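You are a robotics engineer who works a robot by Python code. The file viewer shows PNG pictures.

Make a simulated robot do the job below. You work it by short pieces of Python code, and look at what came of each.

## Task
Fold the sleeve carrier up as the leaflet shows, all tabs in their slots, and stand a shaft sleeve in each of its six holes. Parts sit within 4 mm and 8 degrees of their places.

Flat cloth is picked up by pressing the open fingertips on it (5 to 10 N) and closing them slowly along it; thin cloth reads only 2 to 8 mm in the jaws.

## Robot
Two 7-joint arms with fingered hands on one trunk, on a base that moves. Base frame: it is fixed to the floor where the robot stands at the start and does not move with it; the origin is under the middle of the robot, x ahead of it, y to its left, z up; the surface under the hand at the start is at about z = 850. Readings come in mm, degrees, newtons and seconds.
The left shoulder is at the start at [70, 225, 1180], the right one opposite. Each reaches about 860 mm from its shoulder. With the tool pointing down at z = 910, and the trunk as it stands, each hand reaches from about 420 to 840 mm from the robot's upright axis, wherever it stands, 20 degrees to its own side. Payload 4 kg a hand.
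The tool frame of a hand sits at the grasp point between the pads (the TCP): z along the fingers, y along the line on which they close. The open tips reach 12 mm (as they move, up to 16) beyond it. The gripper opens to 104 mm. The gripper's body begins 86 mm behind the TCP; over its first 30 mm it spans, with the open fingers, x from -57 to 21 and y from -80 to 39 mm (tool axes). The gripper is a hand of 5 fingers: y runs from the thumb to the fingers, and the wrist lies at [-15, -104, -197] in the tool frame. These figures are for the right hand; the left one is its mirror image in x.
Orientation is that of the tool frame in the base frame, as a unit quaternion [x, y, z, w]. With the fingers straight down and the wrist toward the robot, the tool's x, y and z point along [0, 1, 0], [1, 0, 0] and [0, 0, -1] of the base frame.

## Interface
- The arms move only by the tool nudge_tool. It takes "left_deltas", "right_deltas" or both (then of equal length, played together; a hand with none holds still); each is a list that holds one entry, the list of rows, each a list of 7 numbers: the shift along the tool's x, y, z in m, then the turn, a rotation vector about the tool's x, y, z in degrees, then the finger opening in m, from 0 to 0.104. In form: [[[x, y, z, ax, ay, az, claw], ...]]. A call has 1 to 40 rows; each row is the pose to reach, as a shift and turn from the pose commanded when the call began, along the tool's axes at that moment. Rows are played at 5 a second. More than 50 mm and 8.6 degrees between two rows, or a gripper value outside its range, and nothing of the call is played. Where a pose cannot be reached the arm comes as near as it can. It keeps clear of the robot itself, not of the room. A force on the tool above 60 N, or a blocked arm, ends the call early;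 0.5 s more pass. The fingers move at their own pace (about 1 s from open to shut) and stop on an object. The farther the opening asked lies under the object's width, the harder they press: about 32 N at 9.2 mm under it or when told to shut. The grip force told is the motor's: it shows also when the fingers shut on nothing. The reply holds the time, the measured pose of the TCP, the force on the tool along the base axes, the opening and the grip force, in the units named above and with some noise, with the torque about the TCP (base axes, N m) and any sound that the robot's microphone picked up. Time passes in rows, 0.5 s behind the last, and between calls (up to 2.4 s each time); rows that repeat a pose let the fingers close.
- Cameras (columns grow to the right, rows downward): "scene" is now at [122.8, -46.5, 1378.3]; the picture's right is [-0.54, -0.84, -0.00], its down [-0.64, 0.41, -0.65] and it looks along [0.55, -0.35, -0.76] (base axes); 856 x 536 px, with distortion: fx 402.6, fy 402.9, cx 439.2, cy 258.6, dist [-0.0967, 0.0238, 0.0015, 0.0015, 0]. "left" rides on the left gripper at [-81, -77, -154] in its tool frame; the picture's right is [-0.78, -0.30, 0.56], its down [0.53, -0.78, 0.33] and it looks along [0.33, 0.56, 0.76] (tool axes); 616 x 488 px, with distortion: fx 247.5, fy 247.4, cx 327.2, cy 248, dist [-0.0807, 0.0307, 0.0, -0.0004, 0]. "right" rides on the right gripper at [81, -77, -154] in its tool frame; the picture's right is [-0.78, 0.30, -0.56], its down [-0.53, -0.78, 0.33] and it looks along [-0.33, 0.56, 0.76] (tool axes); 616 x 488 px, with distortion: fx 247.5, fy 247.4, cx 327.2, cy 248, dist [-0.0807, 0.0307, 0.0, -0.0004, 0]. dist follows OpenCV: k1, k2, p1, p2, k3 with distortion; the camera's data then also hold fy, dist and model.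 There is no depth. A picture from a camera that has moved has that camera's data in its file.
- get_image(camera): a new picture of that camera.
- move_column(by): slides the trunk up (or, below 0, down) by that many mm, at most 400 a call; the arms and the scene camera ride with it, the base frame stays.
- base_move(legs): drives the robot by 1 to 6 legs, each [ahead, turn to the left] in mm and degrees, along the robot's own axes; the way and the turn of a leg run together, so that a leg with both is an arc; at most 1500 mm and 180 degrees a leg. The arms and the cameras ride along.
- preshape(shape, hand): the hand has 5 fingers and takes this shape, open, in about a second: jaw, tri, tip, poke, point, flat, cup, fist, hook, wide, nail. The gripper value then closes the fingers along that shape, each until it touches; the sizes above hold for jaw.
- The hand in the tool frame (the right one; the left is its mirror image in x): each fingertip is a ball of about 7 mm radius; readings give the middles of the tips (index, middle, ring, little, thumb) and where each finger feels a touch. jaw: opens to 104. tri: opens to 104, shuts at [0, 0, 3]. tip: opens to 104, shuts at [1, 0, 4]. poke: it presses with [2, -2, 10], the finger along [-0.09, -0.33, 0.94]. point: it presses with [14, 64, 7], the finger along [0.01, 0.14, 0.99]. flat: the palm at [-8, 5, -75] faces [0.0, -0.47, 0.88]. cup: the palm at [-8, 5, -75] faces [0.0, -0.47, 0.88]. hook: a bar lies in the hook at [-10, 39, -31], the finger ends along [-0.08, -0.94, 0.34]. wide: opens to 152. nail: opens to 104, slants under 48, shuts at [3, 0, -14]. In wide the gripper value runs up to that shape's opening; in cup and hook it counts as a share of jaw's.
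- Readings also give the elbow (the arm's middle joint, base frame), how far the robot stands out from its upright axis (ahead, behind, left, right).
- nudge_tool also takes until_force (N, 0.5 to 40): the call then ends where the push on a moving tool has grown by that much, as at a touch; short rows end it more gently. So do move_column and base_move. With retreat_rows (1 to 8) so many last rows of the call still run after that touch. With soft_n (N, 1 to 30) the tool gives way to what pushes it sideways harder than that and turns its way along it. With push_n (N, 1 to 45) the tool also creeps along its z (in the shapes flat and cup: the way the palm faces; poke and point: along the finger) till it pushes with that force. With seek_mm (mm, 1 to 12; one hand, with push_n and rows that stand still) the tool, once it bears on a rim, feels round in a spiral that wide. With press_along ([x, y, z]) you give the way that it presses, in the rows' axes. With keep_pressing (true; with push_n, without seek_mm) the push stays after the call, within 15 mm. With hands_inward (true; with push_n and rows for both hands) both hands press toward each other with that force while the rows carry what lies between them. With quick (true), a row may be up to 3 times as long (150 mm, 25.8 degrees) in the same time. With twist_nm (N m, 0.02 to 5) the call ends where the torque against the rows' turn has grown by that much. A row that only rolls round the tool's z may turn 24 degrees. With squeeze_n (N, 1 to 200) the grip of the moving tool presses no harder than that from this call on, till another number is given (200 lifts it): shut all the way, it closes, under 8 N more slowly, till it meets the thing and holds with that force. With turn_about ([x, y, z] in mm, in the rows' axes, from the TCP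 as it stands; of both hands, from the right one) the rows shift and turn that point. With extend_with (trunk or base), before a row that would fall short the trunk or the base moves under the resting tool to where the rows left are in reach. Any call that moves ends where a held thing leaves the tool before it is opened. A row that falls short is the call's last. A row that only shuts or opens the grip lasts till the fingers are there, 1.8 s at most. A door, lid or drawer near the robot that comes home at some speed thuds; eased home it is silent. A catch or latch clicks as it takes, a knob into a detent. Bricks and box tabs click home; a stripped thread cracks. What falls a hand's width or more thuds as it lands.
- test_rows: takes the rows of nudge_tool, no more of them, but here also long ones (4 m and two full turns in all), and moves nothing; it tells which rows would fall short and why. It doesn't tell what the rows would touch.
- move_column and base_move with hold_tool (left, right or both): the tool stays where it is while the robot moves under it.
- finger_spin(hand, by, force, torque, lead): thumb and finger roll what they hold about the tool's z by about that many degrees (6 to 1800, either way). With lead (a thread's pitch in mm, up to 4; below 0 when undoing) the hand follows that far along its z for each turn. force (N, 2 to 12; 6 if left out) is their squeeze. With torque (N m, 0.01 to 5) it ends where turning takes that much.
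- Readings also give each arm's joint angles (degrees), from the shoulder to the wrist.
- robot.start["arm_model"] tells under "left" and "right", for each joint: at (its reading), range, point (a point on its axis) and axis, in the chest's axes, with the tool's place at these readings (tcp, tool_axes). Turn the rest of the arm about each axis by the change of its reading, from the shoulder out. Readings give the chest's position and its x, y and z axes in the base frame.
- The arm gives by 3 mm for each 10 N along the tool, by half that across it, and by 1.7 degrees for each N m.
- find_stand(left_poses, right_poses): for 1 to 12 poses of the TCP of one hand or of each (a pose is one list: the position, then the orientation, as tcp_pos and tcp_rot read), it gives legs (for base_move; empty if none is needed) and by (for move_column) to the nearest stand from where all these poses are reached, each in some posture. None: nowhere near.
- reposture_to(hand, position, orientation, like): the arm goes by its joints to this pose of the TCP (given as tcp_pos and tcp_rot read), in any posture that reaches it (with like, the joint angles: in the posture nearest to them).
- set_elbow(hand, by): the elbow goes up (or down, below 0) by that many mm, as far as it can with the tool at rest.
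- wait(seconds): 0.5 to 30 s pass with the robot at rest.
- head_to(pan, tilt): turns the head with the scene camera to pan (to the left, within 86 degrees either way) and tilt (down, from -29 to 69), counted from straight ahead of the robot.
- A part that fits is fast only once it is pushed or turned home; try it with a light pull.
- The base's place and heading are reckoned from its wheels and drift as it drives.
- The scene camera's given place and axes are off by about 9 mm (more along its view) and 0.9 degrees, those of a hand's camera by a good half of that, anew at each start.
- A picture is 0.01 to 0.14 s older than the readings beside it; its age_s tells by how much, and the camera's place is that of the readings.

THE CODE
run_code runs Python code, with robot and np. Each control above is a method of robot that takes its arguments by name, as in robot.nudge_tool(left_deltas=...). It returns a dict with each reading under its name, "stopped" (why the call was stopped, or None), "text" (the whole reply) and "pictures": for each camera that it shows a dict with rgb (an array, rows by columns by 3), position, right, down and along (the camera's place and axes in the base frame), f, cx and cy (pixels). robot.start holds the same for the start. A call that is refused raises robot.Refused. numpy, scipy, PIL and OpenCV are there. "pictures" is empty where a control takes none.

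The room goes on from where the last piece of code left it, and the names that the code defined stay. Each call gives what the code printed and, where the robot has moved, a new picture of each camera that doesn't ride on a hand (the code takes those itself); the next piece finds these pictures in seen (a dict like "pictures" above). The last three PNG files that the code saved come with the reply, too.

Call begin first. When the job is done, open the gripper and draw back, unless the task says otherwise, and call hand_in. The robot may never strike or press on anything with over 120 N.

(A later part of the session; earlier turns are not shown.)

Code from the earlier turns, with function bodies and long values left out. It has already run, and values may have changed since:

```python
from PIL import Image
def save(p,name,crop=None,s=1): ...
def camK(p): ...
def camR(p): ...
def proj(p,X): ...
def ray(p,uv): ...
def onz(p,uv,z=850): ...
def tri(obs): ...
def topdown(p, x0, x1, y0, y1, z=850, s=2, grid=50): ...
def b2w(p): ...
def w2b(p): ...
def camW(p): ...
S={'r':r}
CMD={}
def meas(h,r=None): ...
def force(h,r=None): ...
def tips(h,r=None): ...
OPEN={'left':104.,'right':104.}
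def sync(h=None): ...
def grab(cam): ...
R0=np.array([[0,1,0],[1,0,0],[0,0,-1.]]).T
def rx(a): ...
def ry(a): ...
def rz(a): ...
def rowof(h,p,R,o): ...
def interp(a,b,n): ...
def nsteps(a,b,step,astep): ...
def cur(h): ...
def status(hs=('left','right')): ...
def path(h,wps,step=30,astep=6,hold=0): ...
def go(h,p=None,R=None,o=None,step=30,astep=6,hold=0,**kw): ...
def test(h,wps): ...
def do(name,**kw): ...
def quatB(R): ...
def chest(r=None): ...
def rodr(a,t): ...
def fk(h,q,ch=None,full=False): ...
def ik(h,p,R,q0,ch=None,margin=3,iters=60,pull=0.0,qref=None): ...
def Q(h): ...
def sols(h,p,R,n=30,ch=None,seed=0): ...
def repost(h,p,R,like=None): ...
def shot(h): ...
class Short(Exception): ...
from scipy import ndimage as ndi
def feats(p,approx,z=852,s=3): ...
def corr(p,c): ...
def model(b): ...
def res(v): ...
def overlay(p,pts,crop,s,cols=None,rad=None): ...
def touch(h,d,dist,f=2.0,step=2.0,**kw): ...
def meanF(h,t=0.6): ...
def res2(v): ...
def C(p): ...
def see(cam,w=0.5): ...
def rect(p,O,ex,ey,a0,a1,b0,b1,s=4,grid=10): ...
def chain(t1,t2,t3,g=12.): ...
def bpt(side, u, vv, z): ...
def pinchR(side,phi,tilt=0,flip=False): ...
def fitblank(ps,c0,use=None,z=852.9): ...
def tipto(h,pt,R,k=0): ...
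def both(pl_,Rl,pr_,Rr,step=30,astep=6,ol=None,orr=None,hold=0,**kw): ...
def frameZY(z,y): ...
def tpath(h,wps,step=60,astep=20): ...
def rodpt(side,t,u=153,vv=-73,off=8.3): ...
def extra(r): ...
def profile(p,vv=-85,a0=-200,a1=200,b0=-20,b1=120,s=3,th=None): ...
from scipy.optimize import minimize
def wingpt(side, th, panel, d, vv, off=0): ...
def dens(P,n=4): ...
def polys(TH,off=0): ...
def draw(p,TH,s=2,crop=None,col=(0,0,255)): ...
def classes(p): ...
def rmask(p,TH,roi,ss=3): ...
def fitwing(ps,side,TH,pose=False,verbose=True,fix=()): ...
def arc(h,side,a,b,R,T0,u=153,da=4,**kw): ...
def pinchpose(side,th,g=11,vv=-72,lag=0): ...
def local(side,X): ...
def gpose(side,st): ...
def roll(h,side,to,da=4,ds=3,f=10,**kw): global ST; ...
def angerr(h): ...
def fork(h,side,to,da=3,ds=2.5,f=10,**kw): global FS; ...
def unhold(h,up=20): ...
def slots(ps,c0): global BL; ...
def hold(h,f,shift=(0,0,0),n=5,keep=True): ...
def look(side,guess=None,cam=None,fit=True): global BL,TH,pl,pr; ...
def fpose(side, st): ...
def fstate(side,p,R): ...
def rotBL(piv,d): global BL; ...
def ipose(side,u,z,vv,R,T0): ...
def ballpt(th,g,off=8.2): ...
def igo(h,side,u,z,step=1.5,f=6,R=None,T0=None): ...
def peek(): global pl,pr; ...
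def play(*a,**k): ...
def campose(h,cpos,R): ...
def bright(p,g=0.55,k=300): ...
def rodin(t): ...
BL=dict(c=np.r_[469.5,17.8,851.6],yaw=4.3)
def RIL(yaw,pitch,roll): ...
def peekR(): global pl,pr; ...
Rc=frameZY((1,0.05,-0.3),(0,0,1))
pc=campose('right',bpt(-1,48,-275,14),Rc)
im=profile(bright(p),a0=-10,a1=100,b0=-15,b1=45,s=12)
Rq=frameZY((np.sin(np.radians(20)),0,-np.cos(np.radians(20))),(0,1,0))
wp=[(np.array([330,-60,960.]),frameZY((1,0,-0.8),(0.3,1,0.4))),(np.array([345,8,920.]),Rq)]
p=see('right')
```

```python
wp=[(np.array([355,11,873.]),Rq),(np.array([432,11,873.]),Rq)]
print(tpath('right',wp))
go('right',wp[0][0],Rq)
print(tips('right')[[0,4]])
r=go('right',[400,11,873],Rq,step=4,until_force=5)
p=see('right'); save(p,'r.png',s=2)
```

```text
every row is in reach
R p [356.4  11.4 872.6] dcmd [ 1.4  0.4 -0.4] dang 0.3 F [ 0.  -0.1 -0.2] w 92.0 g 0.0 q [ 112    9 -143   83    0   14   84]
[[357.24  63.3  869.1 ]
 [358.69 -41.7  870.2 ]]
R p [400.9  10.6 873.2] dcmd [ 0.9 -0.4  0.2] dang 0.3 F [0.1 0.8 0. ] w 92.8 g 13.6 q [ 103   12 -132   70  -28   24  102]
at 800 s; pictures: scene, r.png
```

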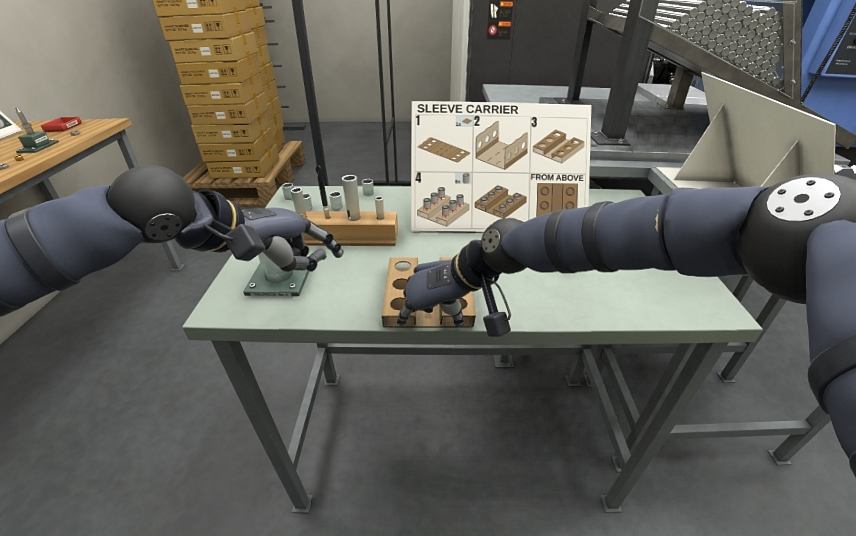

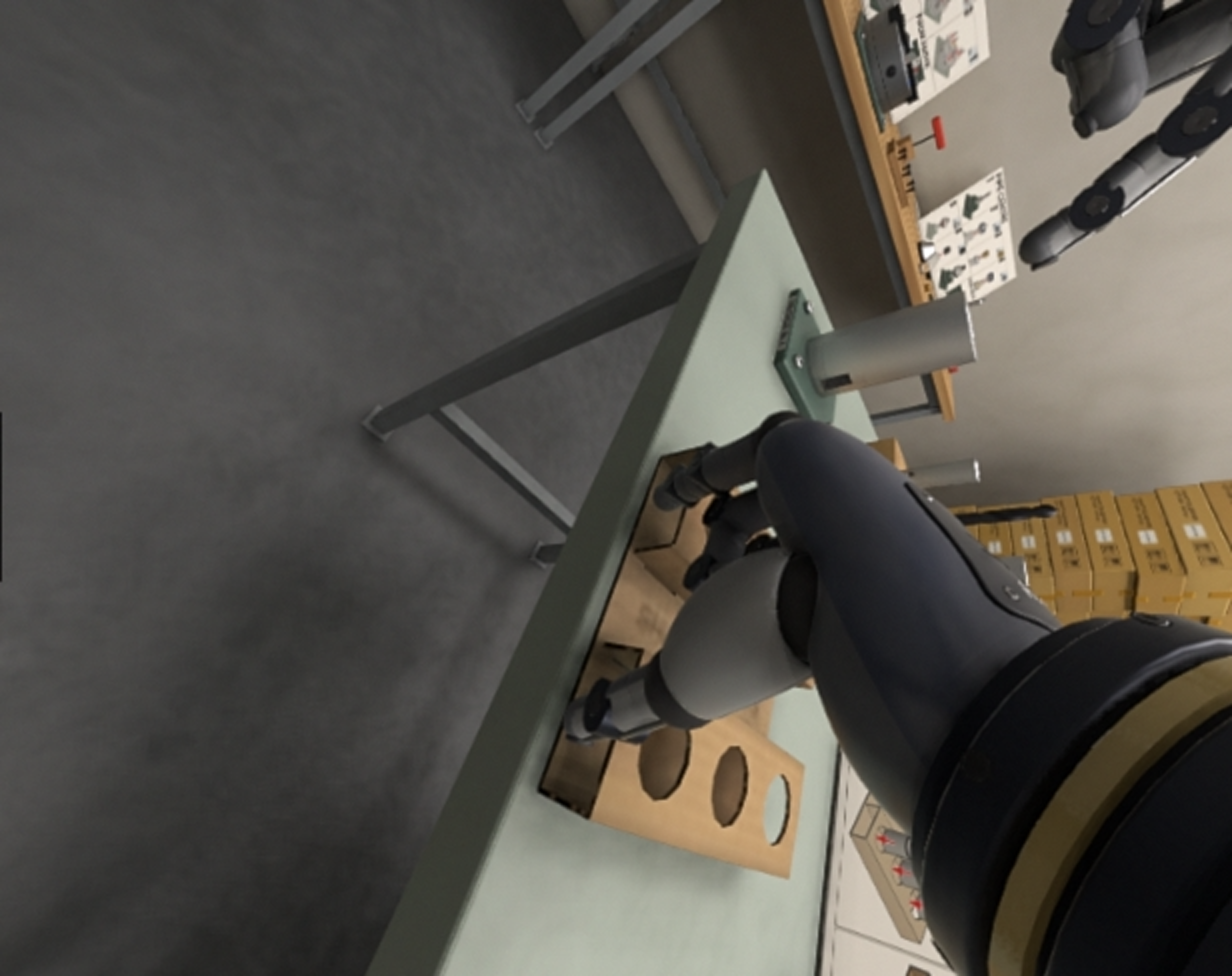

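```python
r=go('right',[432,10,873],Rq,step=4,until_force=5)
go('right',[415,10,873],Rq,step=6)
go('right',[405,0,960],Rq)
p=see('right'); save(p,'r.png',s=2)
im=topdown(p,400,650,-120,120,z=878,s=4,grid=20)
Image.fromarray(im).save('td.png')
```

```text
R p [432.3  10.2 873.6] dcmd [0.3 0.2 0.6] dang 0.3 F [-0.2  0.4 -0.5] w 92.6 g 0.0 q [  97   11 -124   59  -34   32  102]
R p [415.5   9.1 875. ] dcmd [ 0.5 -0.9  2. ] dang 0.3 F [-0.   0.5  0.2] w 92.6 g 0.1 q [  99   12 -126   65  -35   29  105]
R p [406.4   0.2 961.7] dcmd [1.4 0.2 1.7] dang 0.3 F [0.4 0.8 0.5] w 92.6 g 0.1 q [ 110   16 -126   72  -34   33  110]
at 805 s; pictures: scene, r.png, td.png
```

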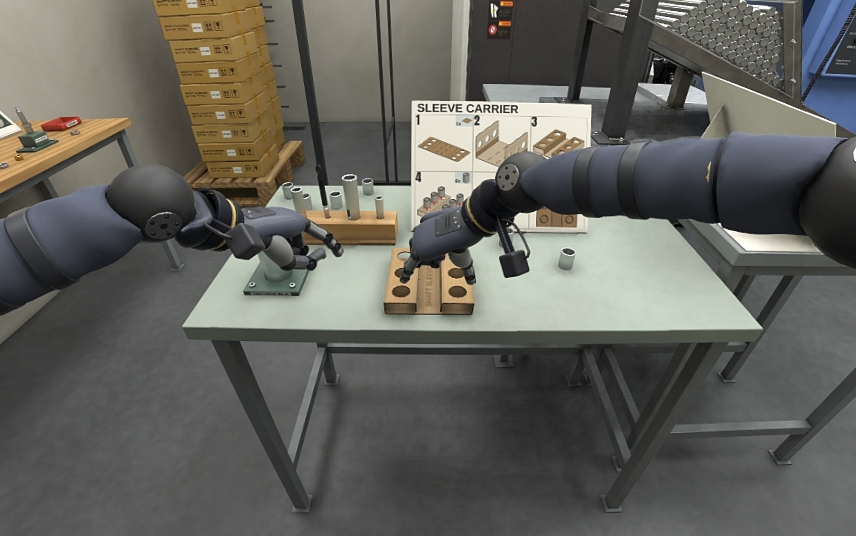

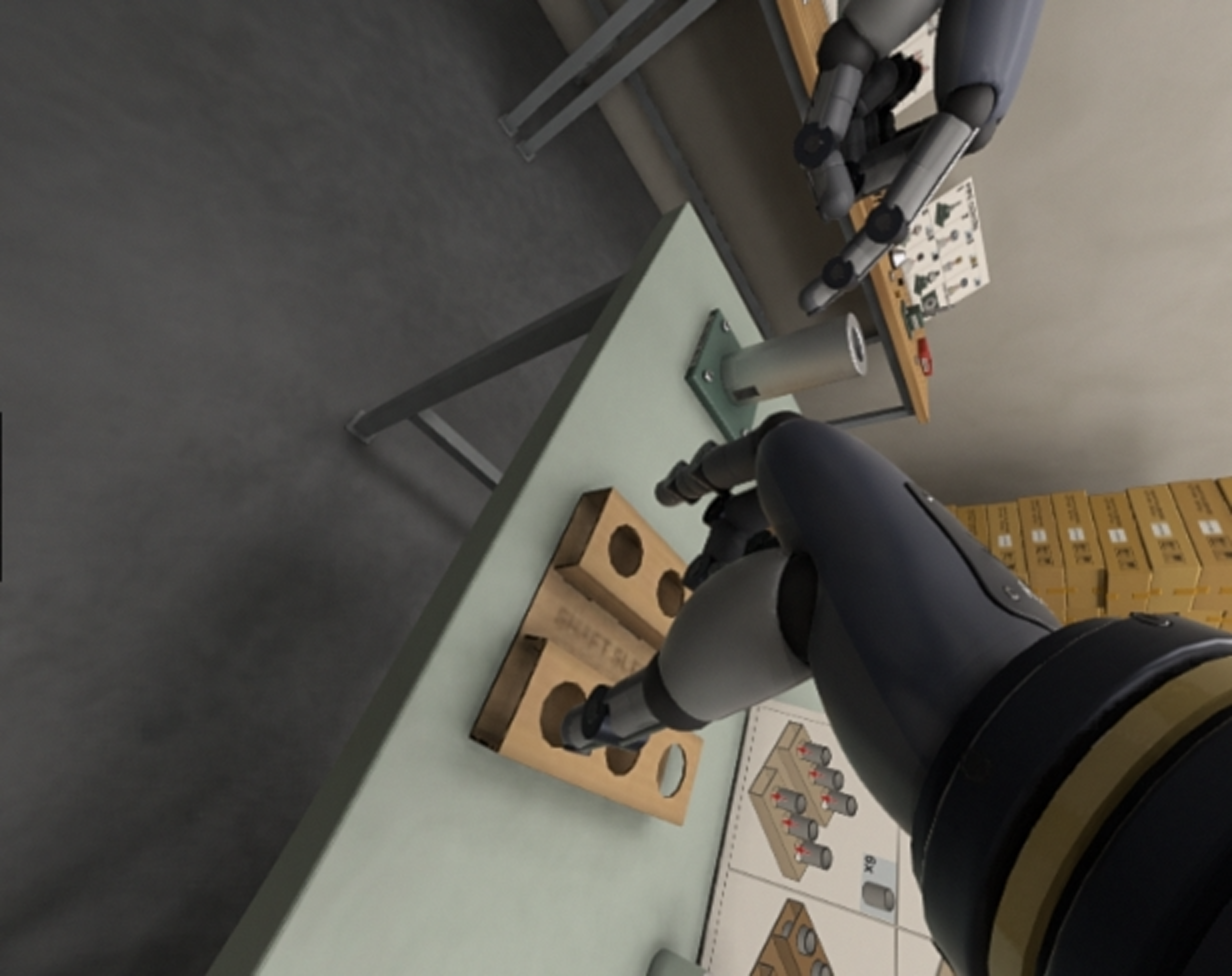

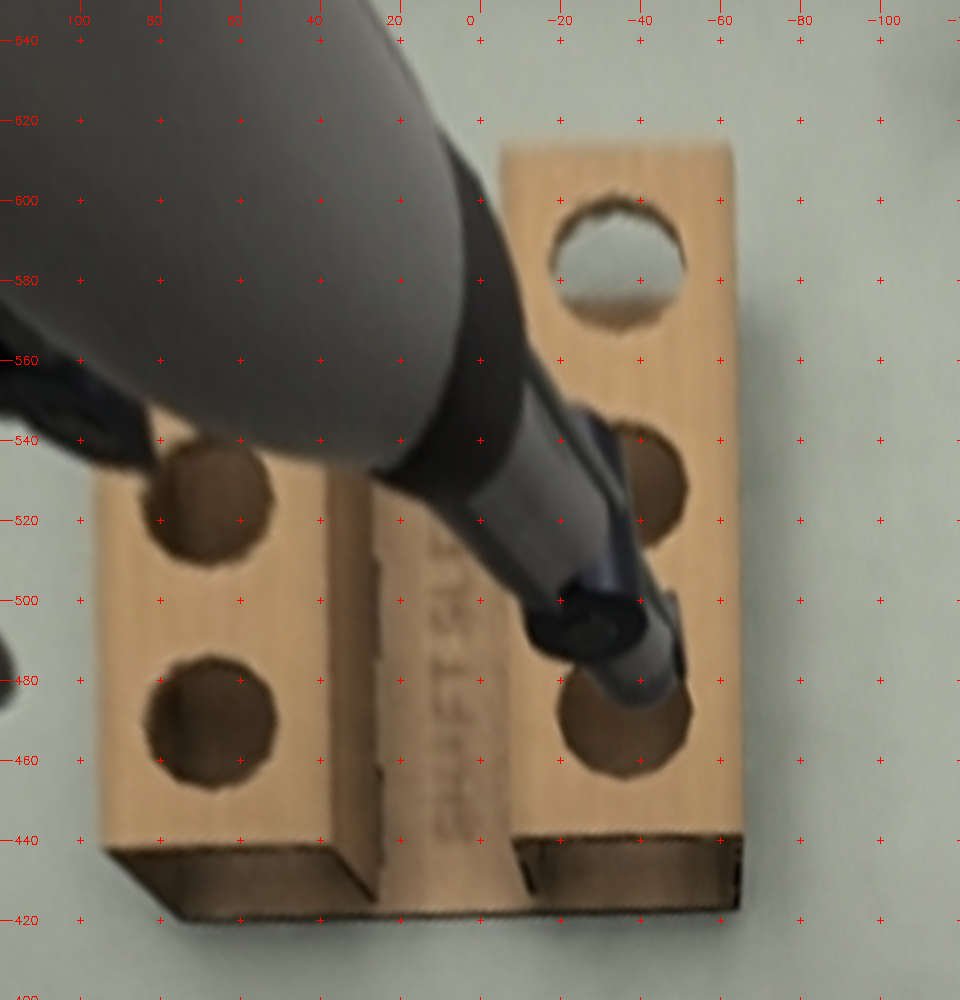

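```python
BL['c']=np.array([526.5,16,851.6]); BL['yaw']=1.2
sync()
RS=rz(30)@R0
print(tpath('left',[(np.array([260,260,1080.]),rz(-20)@R0)]))
go('left',[260,260,1080],rz(-20)@R0)
print(tpath('right',[(np.array([300,-200,1030.]),RS)]))
for s_ in sols('right',np.array([300,-200,1030.]),RS,n=16): print(np.round(s_[0] if isinstance(s_,tuple) else s_))
```

```text
every row is in reach
L p [ 258.8  261.3 1078.5] dcmd [-1.2  1.3 -1.5] dang 0.1 F [-0.7  0.   0. ] w 0.0 g 0.0 q [ 96  68 -74 115  84 -76  29]
right hand would fall short: row 4 (row 4: joint 6, 7 at its end (1 is at the shoulder); short by 17.0 mm and 4.0 degrees; another posture of the arm reaches the last pose; with extend_with the robot looks for a place from which the rows are in reach)
[-63. 123.  69. 109.  90. -53.  25.]
[  87.   57.  -72.  109. -101.   70. -157.]
[  53.   34.  -22.  109.   57. -102.   11.]
[-43. 132.  42. 109. 102. -37.  23.]
[ 141.   45. -144.  109.  -74.   33. -159.]
at 806 s; pictures: scene
```

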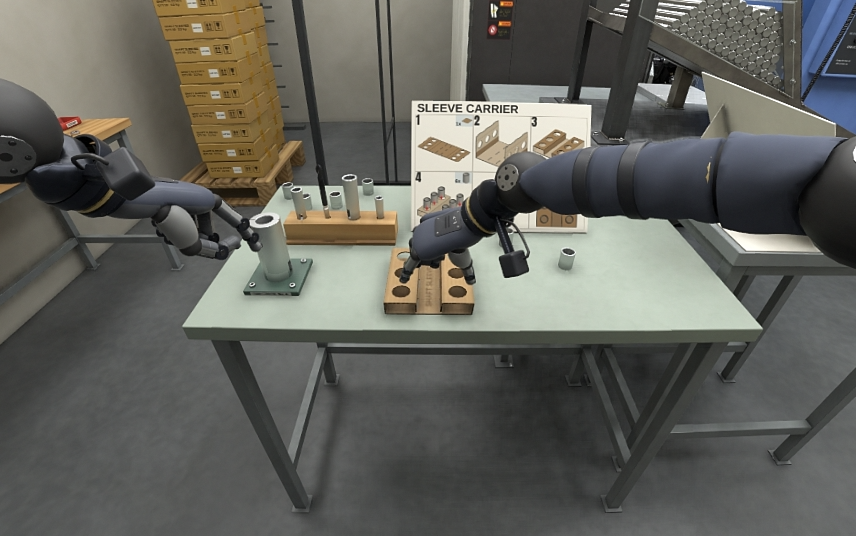

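```python
print(tpath('right',[(np.array([270,-130,1030.]),Rq)]))
go('right',[270,-130,1030],Rq)
r=repost('right',np.array([270,-200,1030.]),RS,like=[70,50,-55,112,65,-80,25])
status()
print(S['r']['chest position'])
```

```text
every row is in reach
R p [ 268.4 -129.6 1027.8] dcmd [-1.6  0.4 -2.2] dang 0.3 F [-0.4  0.   0.4] w 92.6 g 0.1 q [ 130   48 -129  111  -52   35  125]
R p [ 269.5 -200.2 1031.3] dcmd [-0.5 -0.2  1.3] dang 0.3 F [ 0.2 -1.   0.4] w 92.6 g 0.1 q [104  62 -92 116  84 -63  28]
L p [ 259.7  259.2 1079.1] dcmd [-0.3 -0.8 -0.9] dang 0.2 F [-1.2  0.   0.3] w 0.0 g 0.0 q [ 98  67 -76 115  85 -76  29]
R p [ 269.5 -200.2 1031.3] dcmd [-0.5 -0.2  1.3] dang 0.3 F [ 0.2 -1.   0.4] w 92.6 g 0.1 q [104  62 -92 116  84 -63  28]
[-377.5, -158.2, 1149.3]
at 812 s; pictures: scene
```

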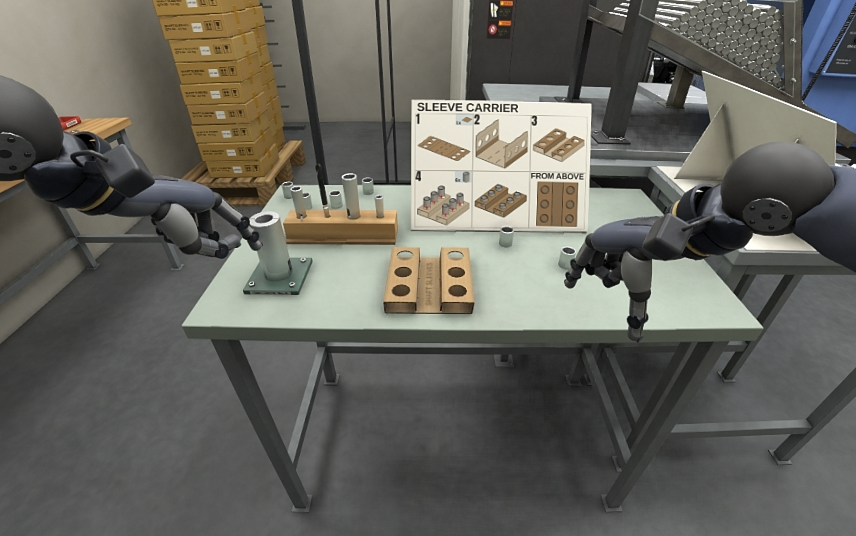

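```python
do('base_move',legs=[[200,0]])
sync(); status()
print(S['r']['robot x, y, heading'], b2w(np.array(list(S['r']['robot x, y, heading'][:2])+[0.])))
do('head_to',pan=-8,tilt=45)
do('preshape',shape='tri',hand='right'); OPEN['right']=104
sync()
print(S['r']['right_fingertips'])
for o in (46,30,20):
    go('right',o=o,hold=5,quiet=True); print(o,S['r']['right_gripper_width'],S['r']['right_fingertips'])
p=see('right'); save(p,'r.png',s=2)
```

```text
L p [ 457.   260.5 1079.8] dcmd [0. 0. 0.] dang 0.0 F [-0.2  1.   0.2] w 0.0 g 0.1 q [ 98  67 -76 115  85 -76  29]
R p [ 467.4 -200.4 1030.4] dcmd [0. 0. 0.] dang 0.0 F [-0.  -0.7  1. ] w 92.6 g 0.1 q [104  62 -92 116  84 -63  28]
[-183.7, -203.7, -12.8] [-49.77  -1.09   0.  ]
[[8.7, 56.4, 3.2], [-8.6, 51.2, 4.4], [-25.1, -6.7, -55.7], [-35.7, -7.8, -62.2], [0.4, -59.5, 1.3]]
46 45.5 [[9.0, 29.5, 4.2], [-9.8, 30.2, 3.5], [-25.1, -6.7, -55.7], [-35.7, -7.8, -62.2], [0.0, -30.4, 3.8]]
30 30.1 [[8.7, 21.5, 3.7], [-9.4, 21.6, 4.5], [-24.8, -7.0, -55.2], [-37.1, -9.4, -62.5], [0.4, -23.3, 2.9]]
20 20.8 [[8.7, 17.3, 3.9], [-8.8, 16.7, 3.6], [-24.8, -7.0, -55.2], [-35.2, -8.2, -62.1], [0.6, -17.6, 3.0]]
at 823 s; pictures: scene, r.png
```

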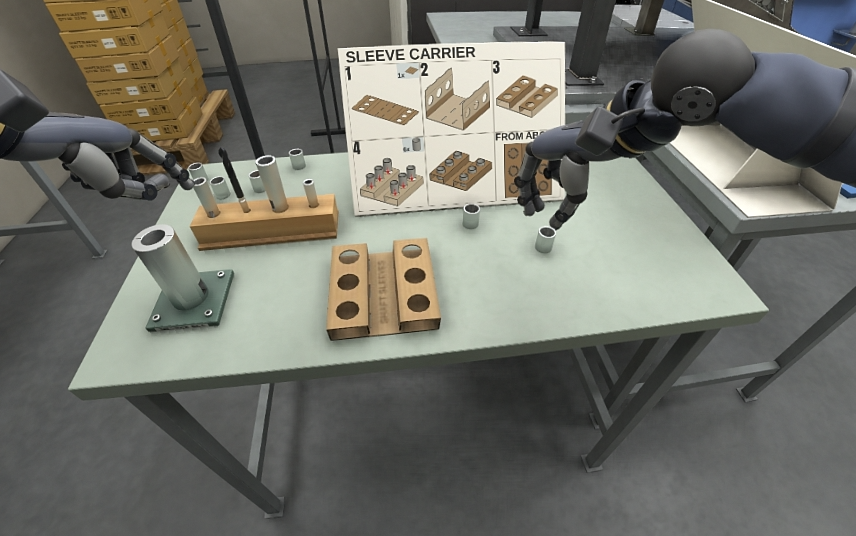

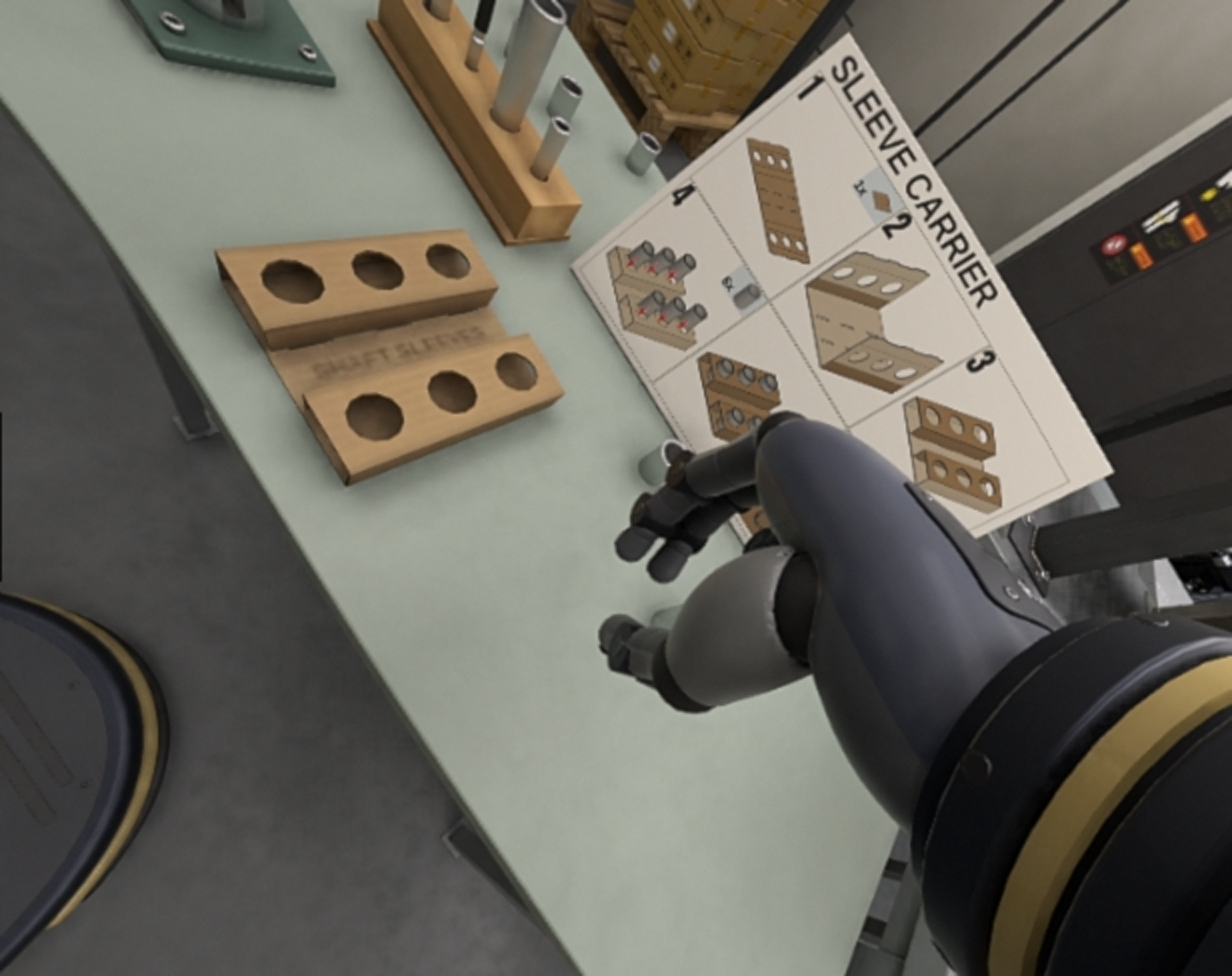

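```python
go('right',[600,-330,965],RS,o=60)
p1=see('right'); save(p1,'r.png',s=2)
go('right',[590,-272,925],RS)
p2=see('right'); save(p2,'r2.png',crop=(200,200,440,420),s=5)
a=topdown(p1,550,630,-312,-232,z=890,s=8,grid=10); b=topdown(p2,550,630,-312,-232,z=890,s=8,grid=10)
Image.fromarray(np.hstack([a,b])).save('td.png')
```

```text
R p [ 600.6 -328.9  963.9] dcmd [ 0.6  1.1 -1.1] dang 0.5 F [-0.1 -0.9  0.7] w 59.2 g 0.0 q [ 92  56 -91  77  98 -54 -11]
R p [ 590.3 -270.5  924.8] dcmd [ 0.3  1.5 -0.2] dang 0.3 F [-0.7  1.5 -0.1] w 60.0 g 0.1 q [ 89  54 -94  85  89 -48   1]
at 827 s; pictures: scene, r.png, r2.png, td.png
```

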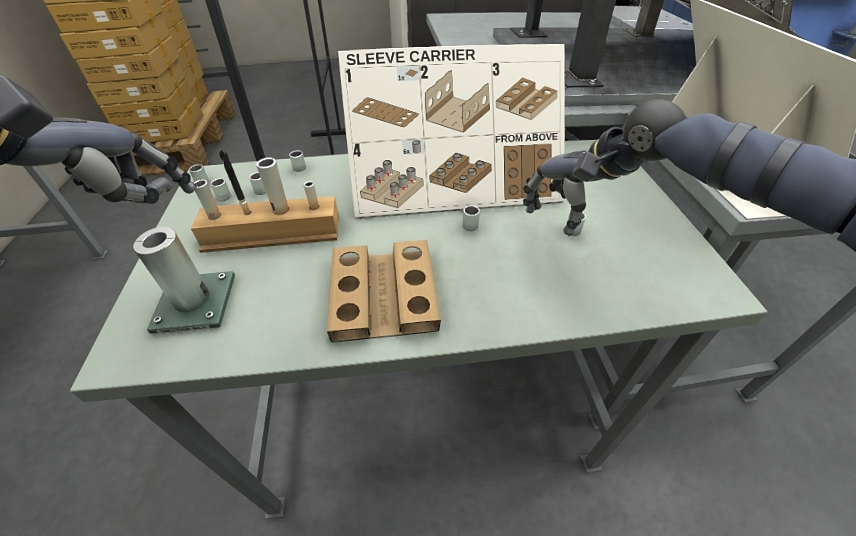

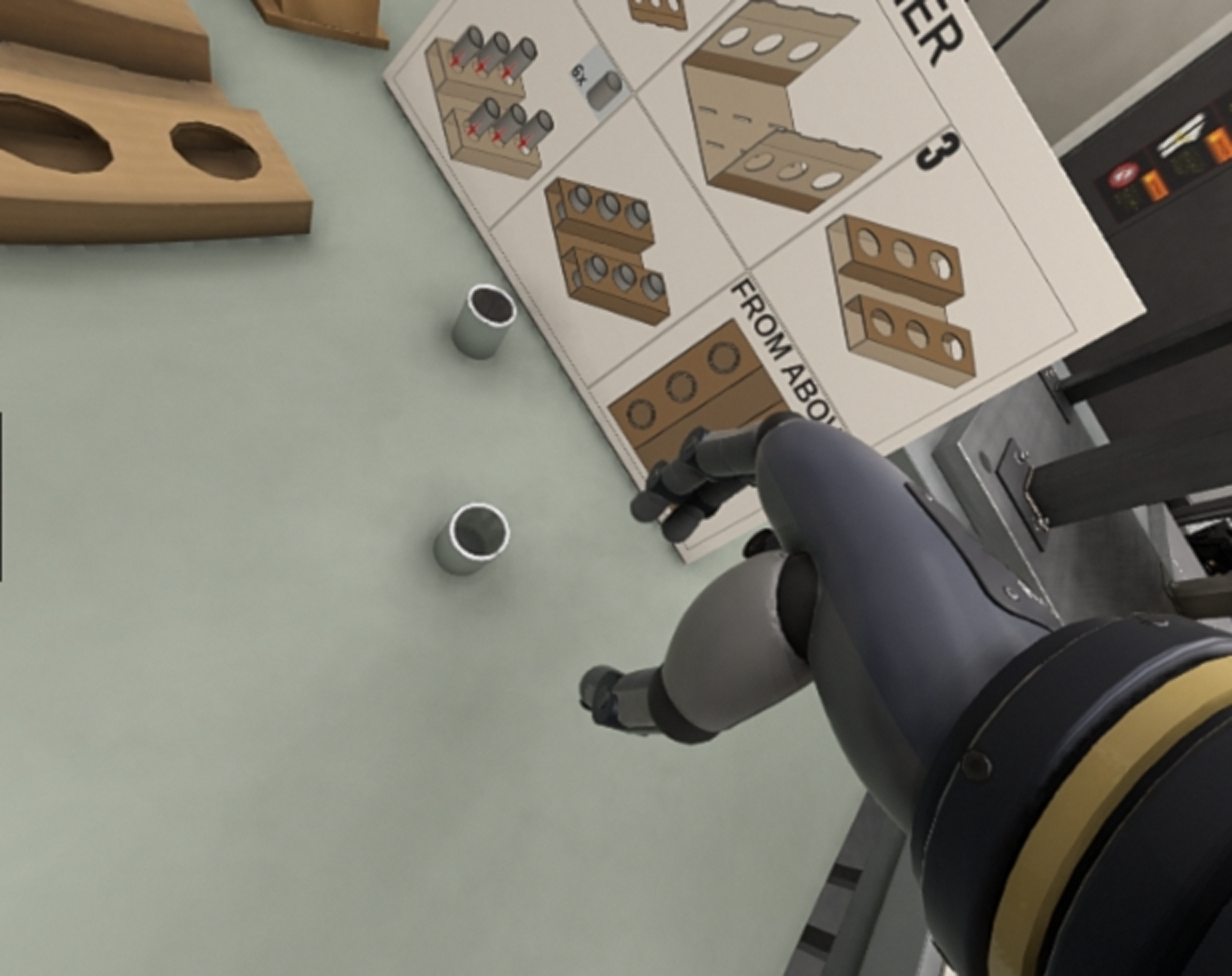

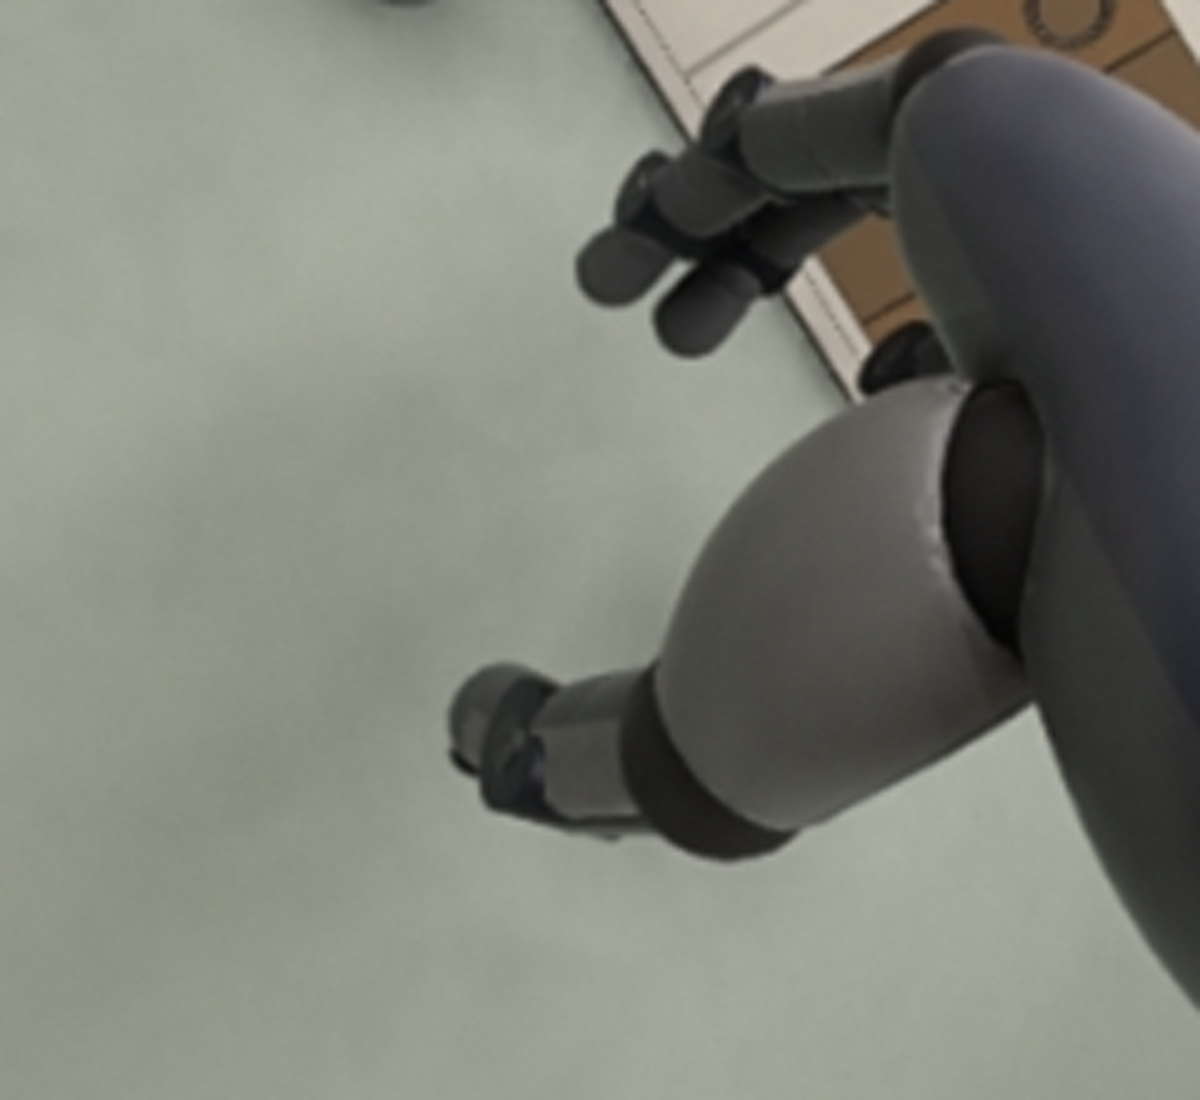

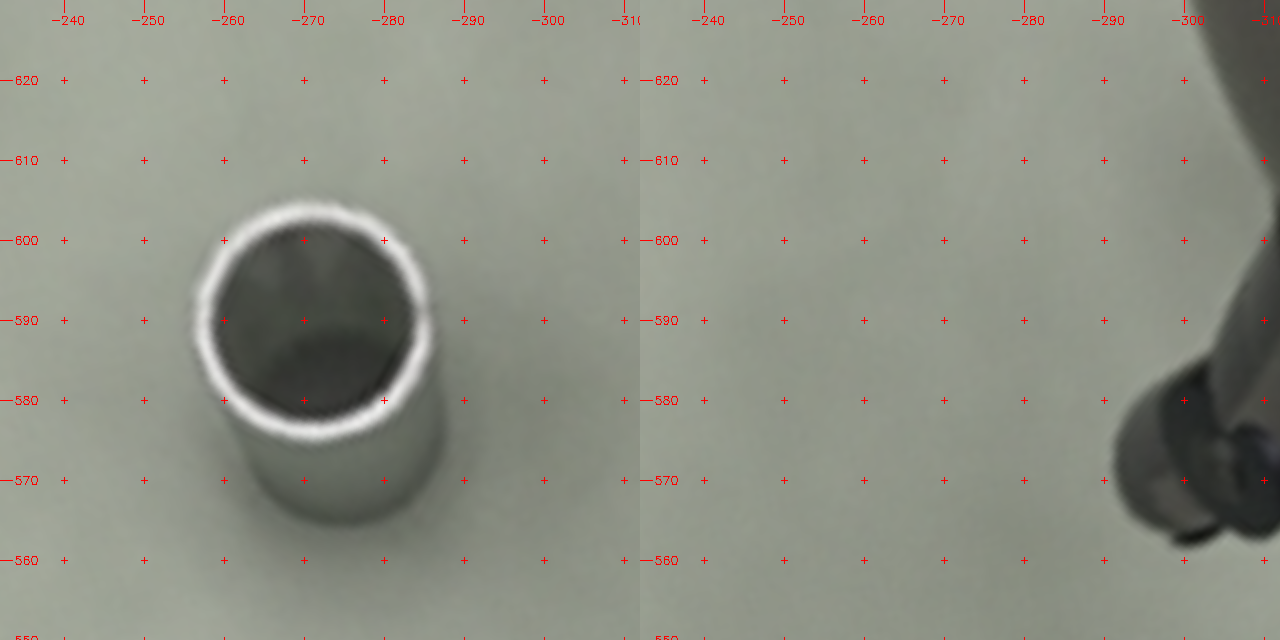

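```python
print([l for l in S['r']['text'].split('\n') if 'sound' in l.lower() or 'touch' in l.lower() or 'heard' in l.lower()])
ps=see('scene'); save(ps,'sc.png',crop=(430,130,650,290),s=5)
go('right',[590,-272,985],RS)
go('right',[590,-370,985],RS)
p3=see('right'); save(p3,'r.png',s=2)
Image.fromarray(topdown(p3,540,700,-400,-120,z=890,s=4,grid=20)).save('td.png')
```

```text
[]
R p [ 590.5 -269.8  985.1] dcmd [0.5 2.2 0.1] dang 0.3 F [-1.   0.3  0.7] w 60.0 g 0.1 q [ 94  54 -91  85  92 -55   1]
R p [ 590.1 -368.5  983. ] dcmd [ 0.1  1.5 -2. ] dang 0.3 F [-0.4  0.7  0.3] w 60.0 g 0.0 q [ 92  60 -89  76 100 -58 -17]
at 831 s; pictures: scene, sc.png, r.png, td.png
```

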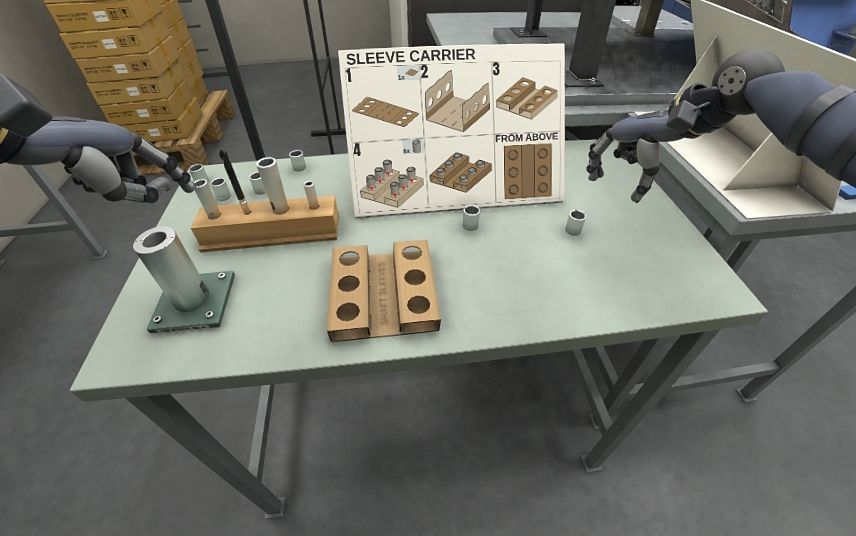

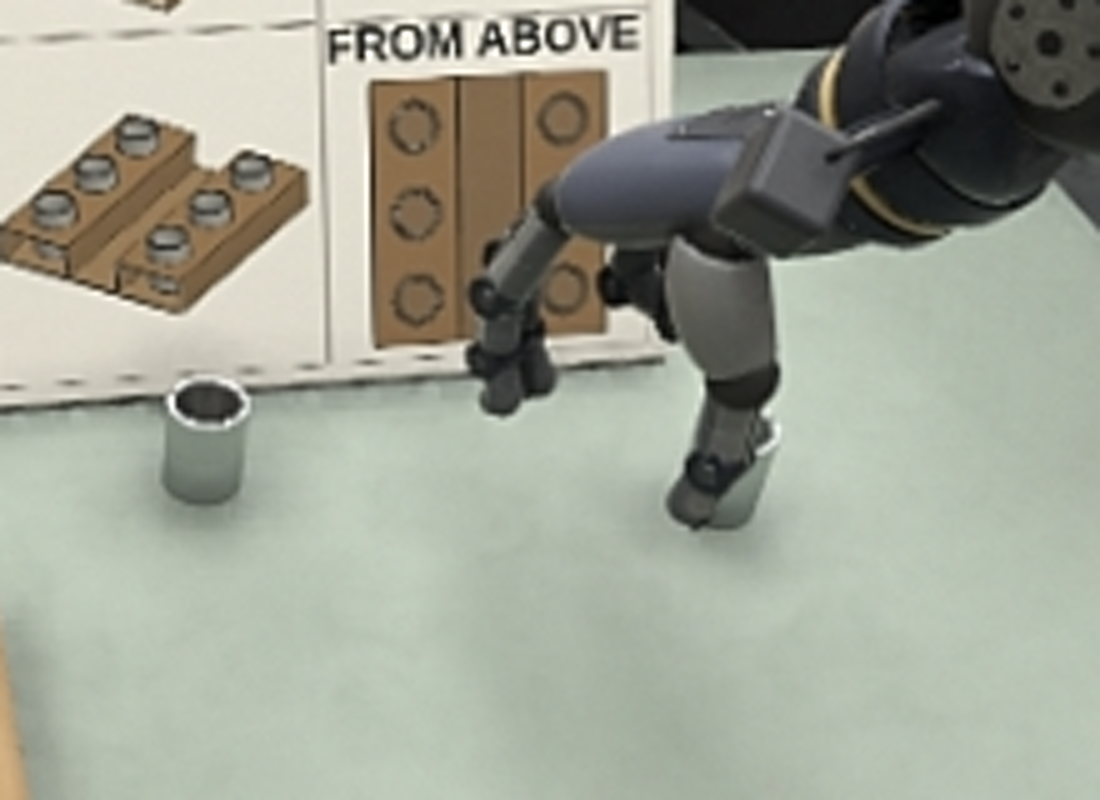

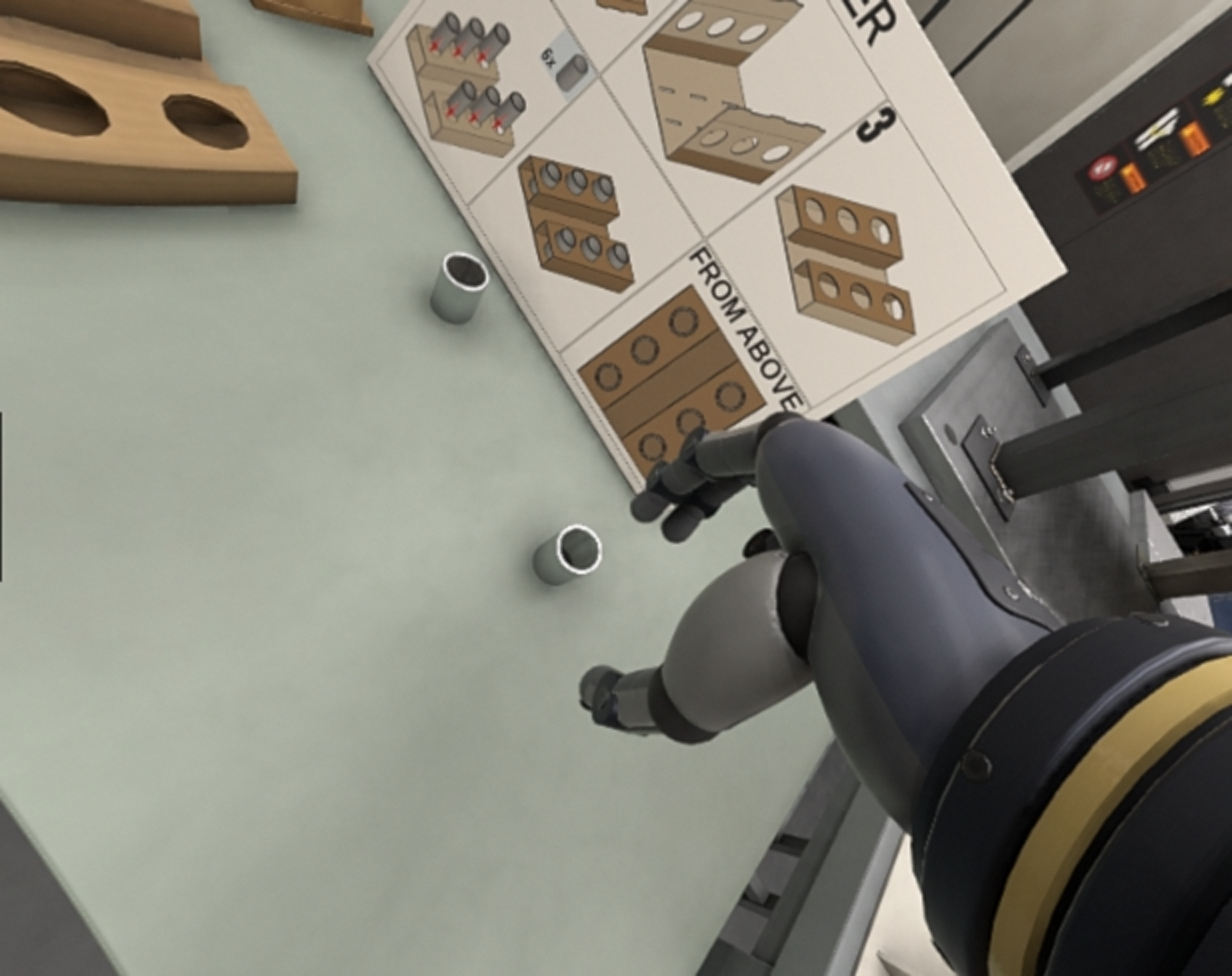

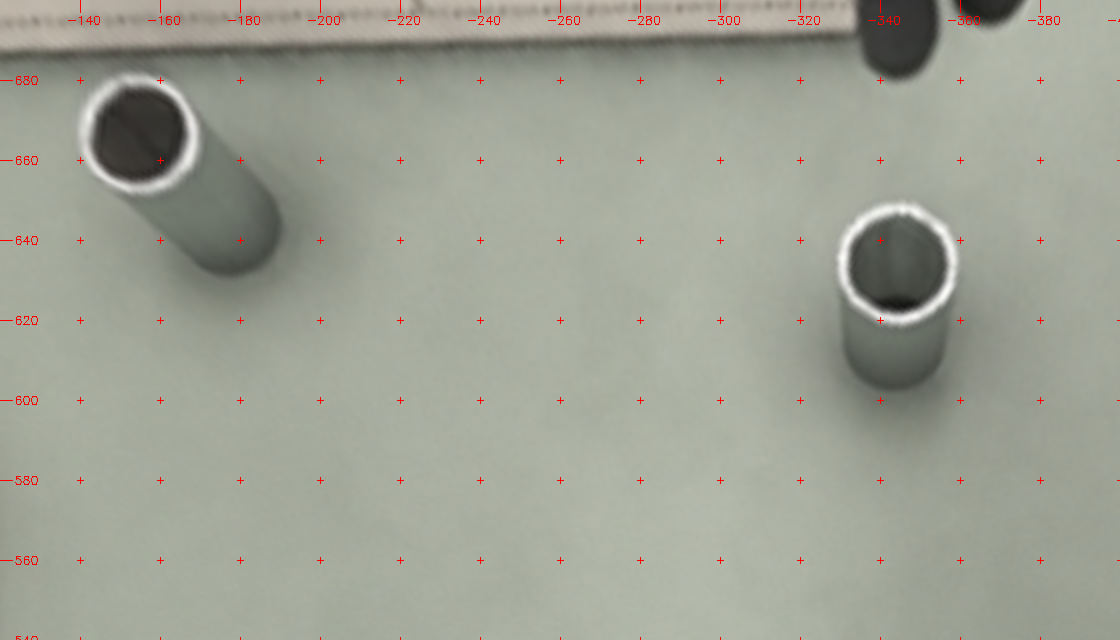

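```python
def samp(p,X,gray=True):
    uv=proj(p,X.reshape(-1,3))
    img=p['rgb'].astype(float)
    if gray: 
        g=img.mean(2)
        return ndi.map_coordinates(g,[uv[:,1],uv[:,0]],order=1,mode='nearest').reshape(X.shape[:-1])
    return np.stack([ndi.map_coordinates(img[...,k],[uv[:,1],uv[:,0]],order=1,mode='nearest') for k in range(3)],-1).reshape(X.shape[:-1]+(3,))
ANG=np.linspace(0,2*np.pi,48,endpoint=False); CIR=np.stack([np.cos(ANG),np.sin(ANG),0*ANG],1)
def ringscore(p,c,r):
    c=np.asarray(c,float)
    a=samp(p,c+CIR*r); b=samp(p,c+CIR*(r-3.5)); o=samp(p,c+CIR*(r+3.5))
    return np.mean(np.clip(a-np.maximum(b,o),-30,90))+0.3*np.mean(np.clip(a-b,-30,150))
def ring(p,xy,z=888,rad=12,r=13.4):
    best=(-1e9,None)
    for dx in np.arange(-rad,rad+.1,1.5):
        for dy in np.arange(-rad,rad+.1,1.5):
            s=ringscore(p,(xy[0]+dx,xy[1]+dy,z),r)
            if s>best[0]: best=(s,(xy[0]+dx,xy[1]+dy))
    o=minimize(lambda v:-ringscore(p,(v[0],v[1],z),v[2]),[*best[1],r],method='Nelder-Mead',options=dict(initial_simplex=np.array([*best[1],r])+np.vstack([np.zeros(3),np.eye(3)*0.7]),xatol=0.02,fatol=0.01))
    return np.array([o.x[0],o.x[1],z]),o.x[2],-o.fun
go('right',[660,-400,960],R0)
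p4=see('right')
go('right',[634,-345,925],RS)
p5=see('right'); save(p5,'r.png',crop=(200,200,440,420),s=5)
obs=[]
for q_ in (p3,p4,p5):
    c_,r_,s_=ring(q_,(634,-344.5)); print(c_,r_,s_); obs.append((q_,proj(q_,c_[None])[0]))
print(tri(obs))
obs=[]
for q_ in (p1,p2,p3,p4,p5):
    c_,r_,s_=ring(q_,(667,-155)); print(c_,r_,s_); obs.append((q_,proj(q_,c_[None])[0]))
print(tri(obs))
```

```text
R p [ 660.8 -400.7  960.2] dcmd [ 0.8 -0.7  0.2] dang 0.1 F [-0.1 -0.  -0.5] w 60.0 g 0.1 q [ 95  50 -97  63  84 -53  16]
R p [ 633.7 -343.9  925. ] dcmd [-0.3  1.1  0. ] dang 0.4 F [-0.4 -0.1  0.1] w 60.0 g 0.0 q [ 86  51 -89  66 100 -52 -19]
[ 635.35 -344.38  888.  ] 13.863713348051492 115.25546736691672
[ 633.9  -345.82  888.  ] 13.981116260938634 131.22533080050226
[ 635.38 -344.39  888.  ] 13.979147340845593 66.99842819325279
(array([ 633.18, -344.45,  891.95]), [array([0.1, 0.1]), array([-0.9, -0.6]), array([0.3, 0.8])])
[ 668.31 -152.31  888.  ] 13.84735418680167 109.23299567625043
[ 668.2  -153.37  888.  ] 13.636717057118286 103.5680360533357
[ 667.97 -153.18  888.  ] 13.68146034538358 106.70676793998462
[ 667.89 -154.26  888.  ] 13.502806375224397 73.25382747065046
[ 668.5  -152.04  888.  ] 13.758463109271604 118.93355072512267
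(array([ 667.74, -153.43,  888.61]), [array([0.2, 0.5]), array([-0. , -0.2]), array([ 0.1, -0.1]), array([-2.7, -1.5]), array([0.1, 0.8])])
at 835 s; pictures: scene, r.png
```

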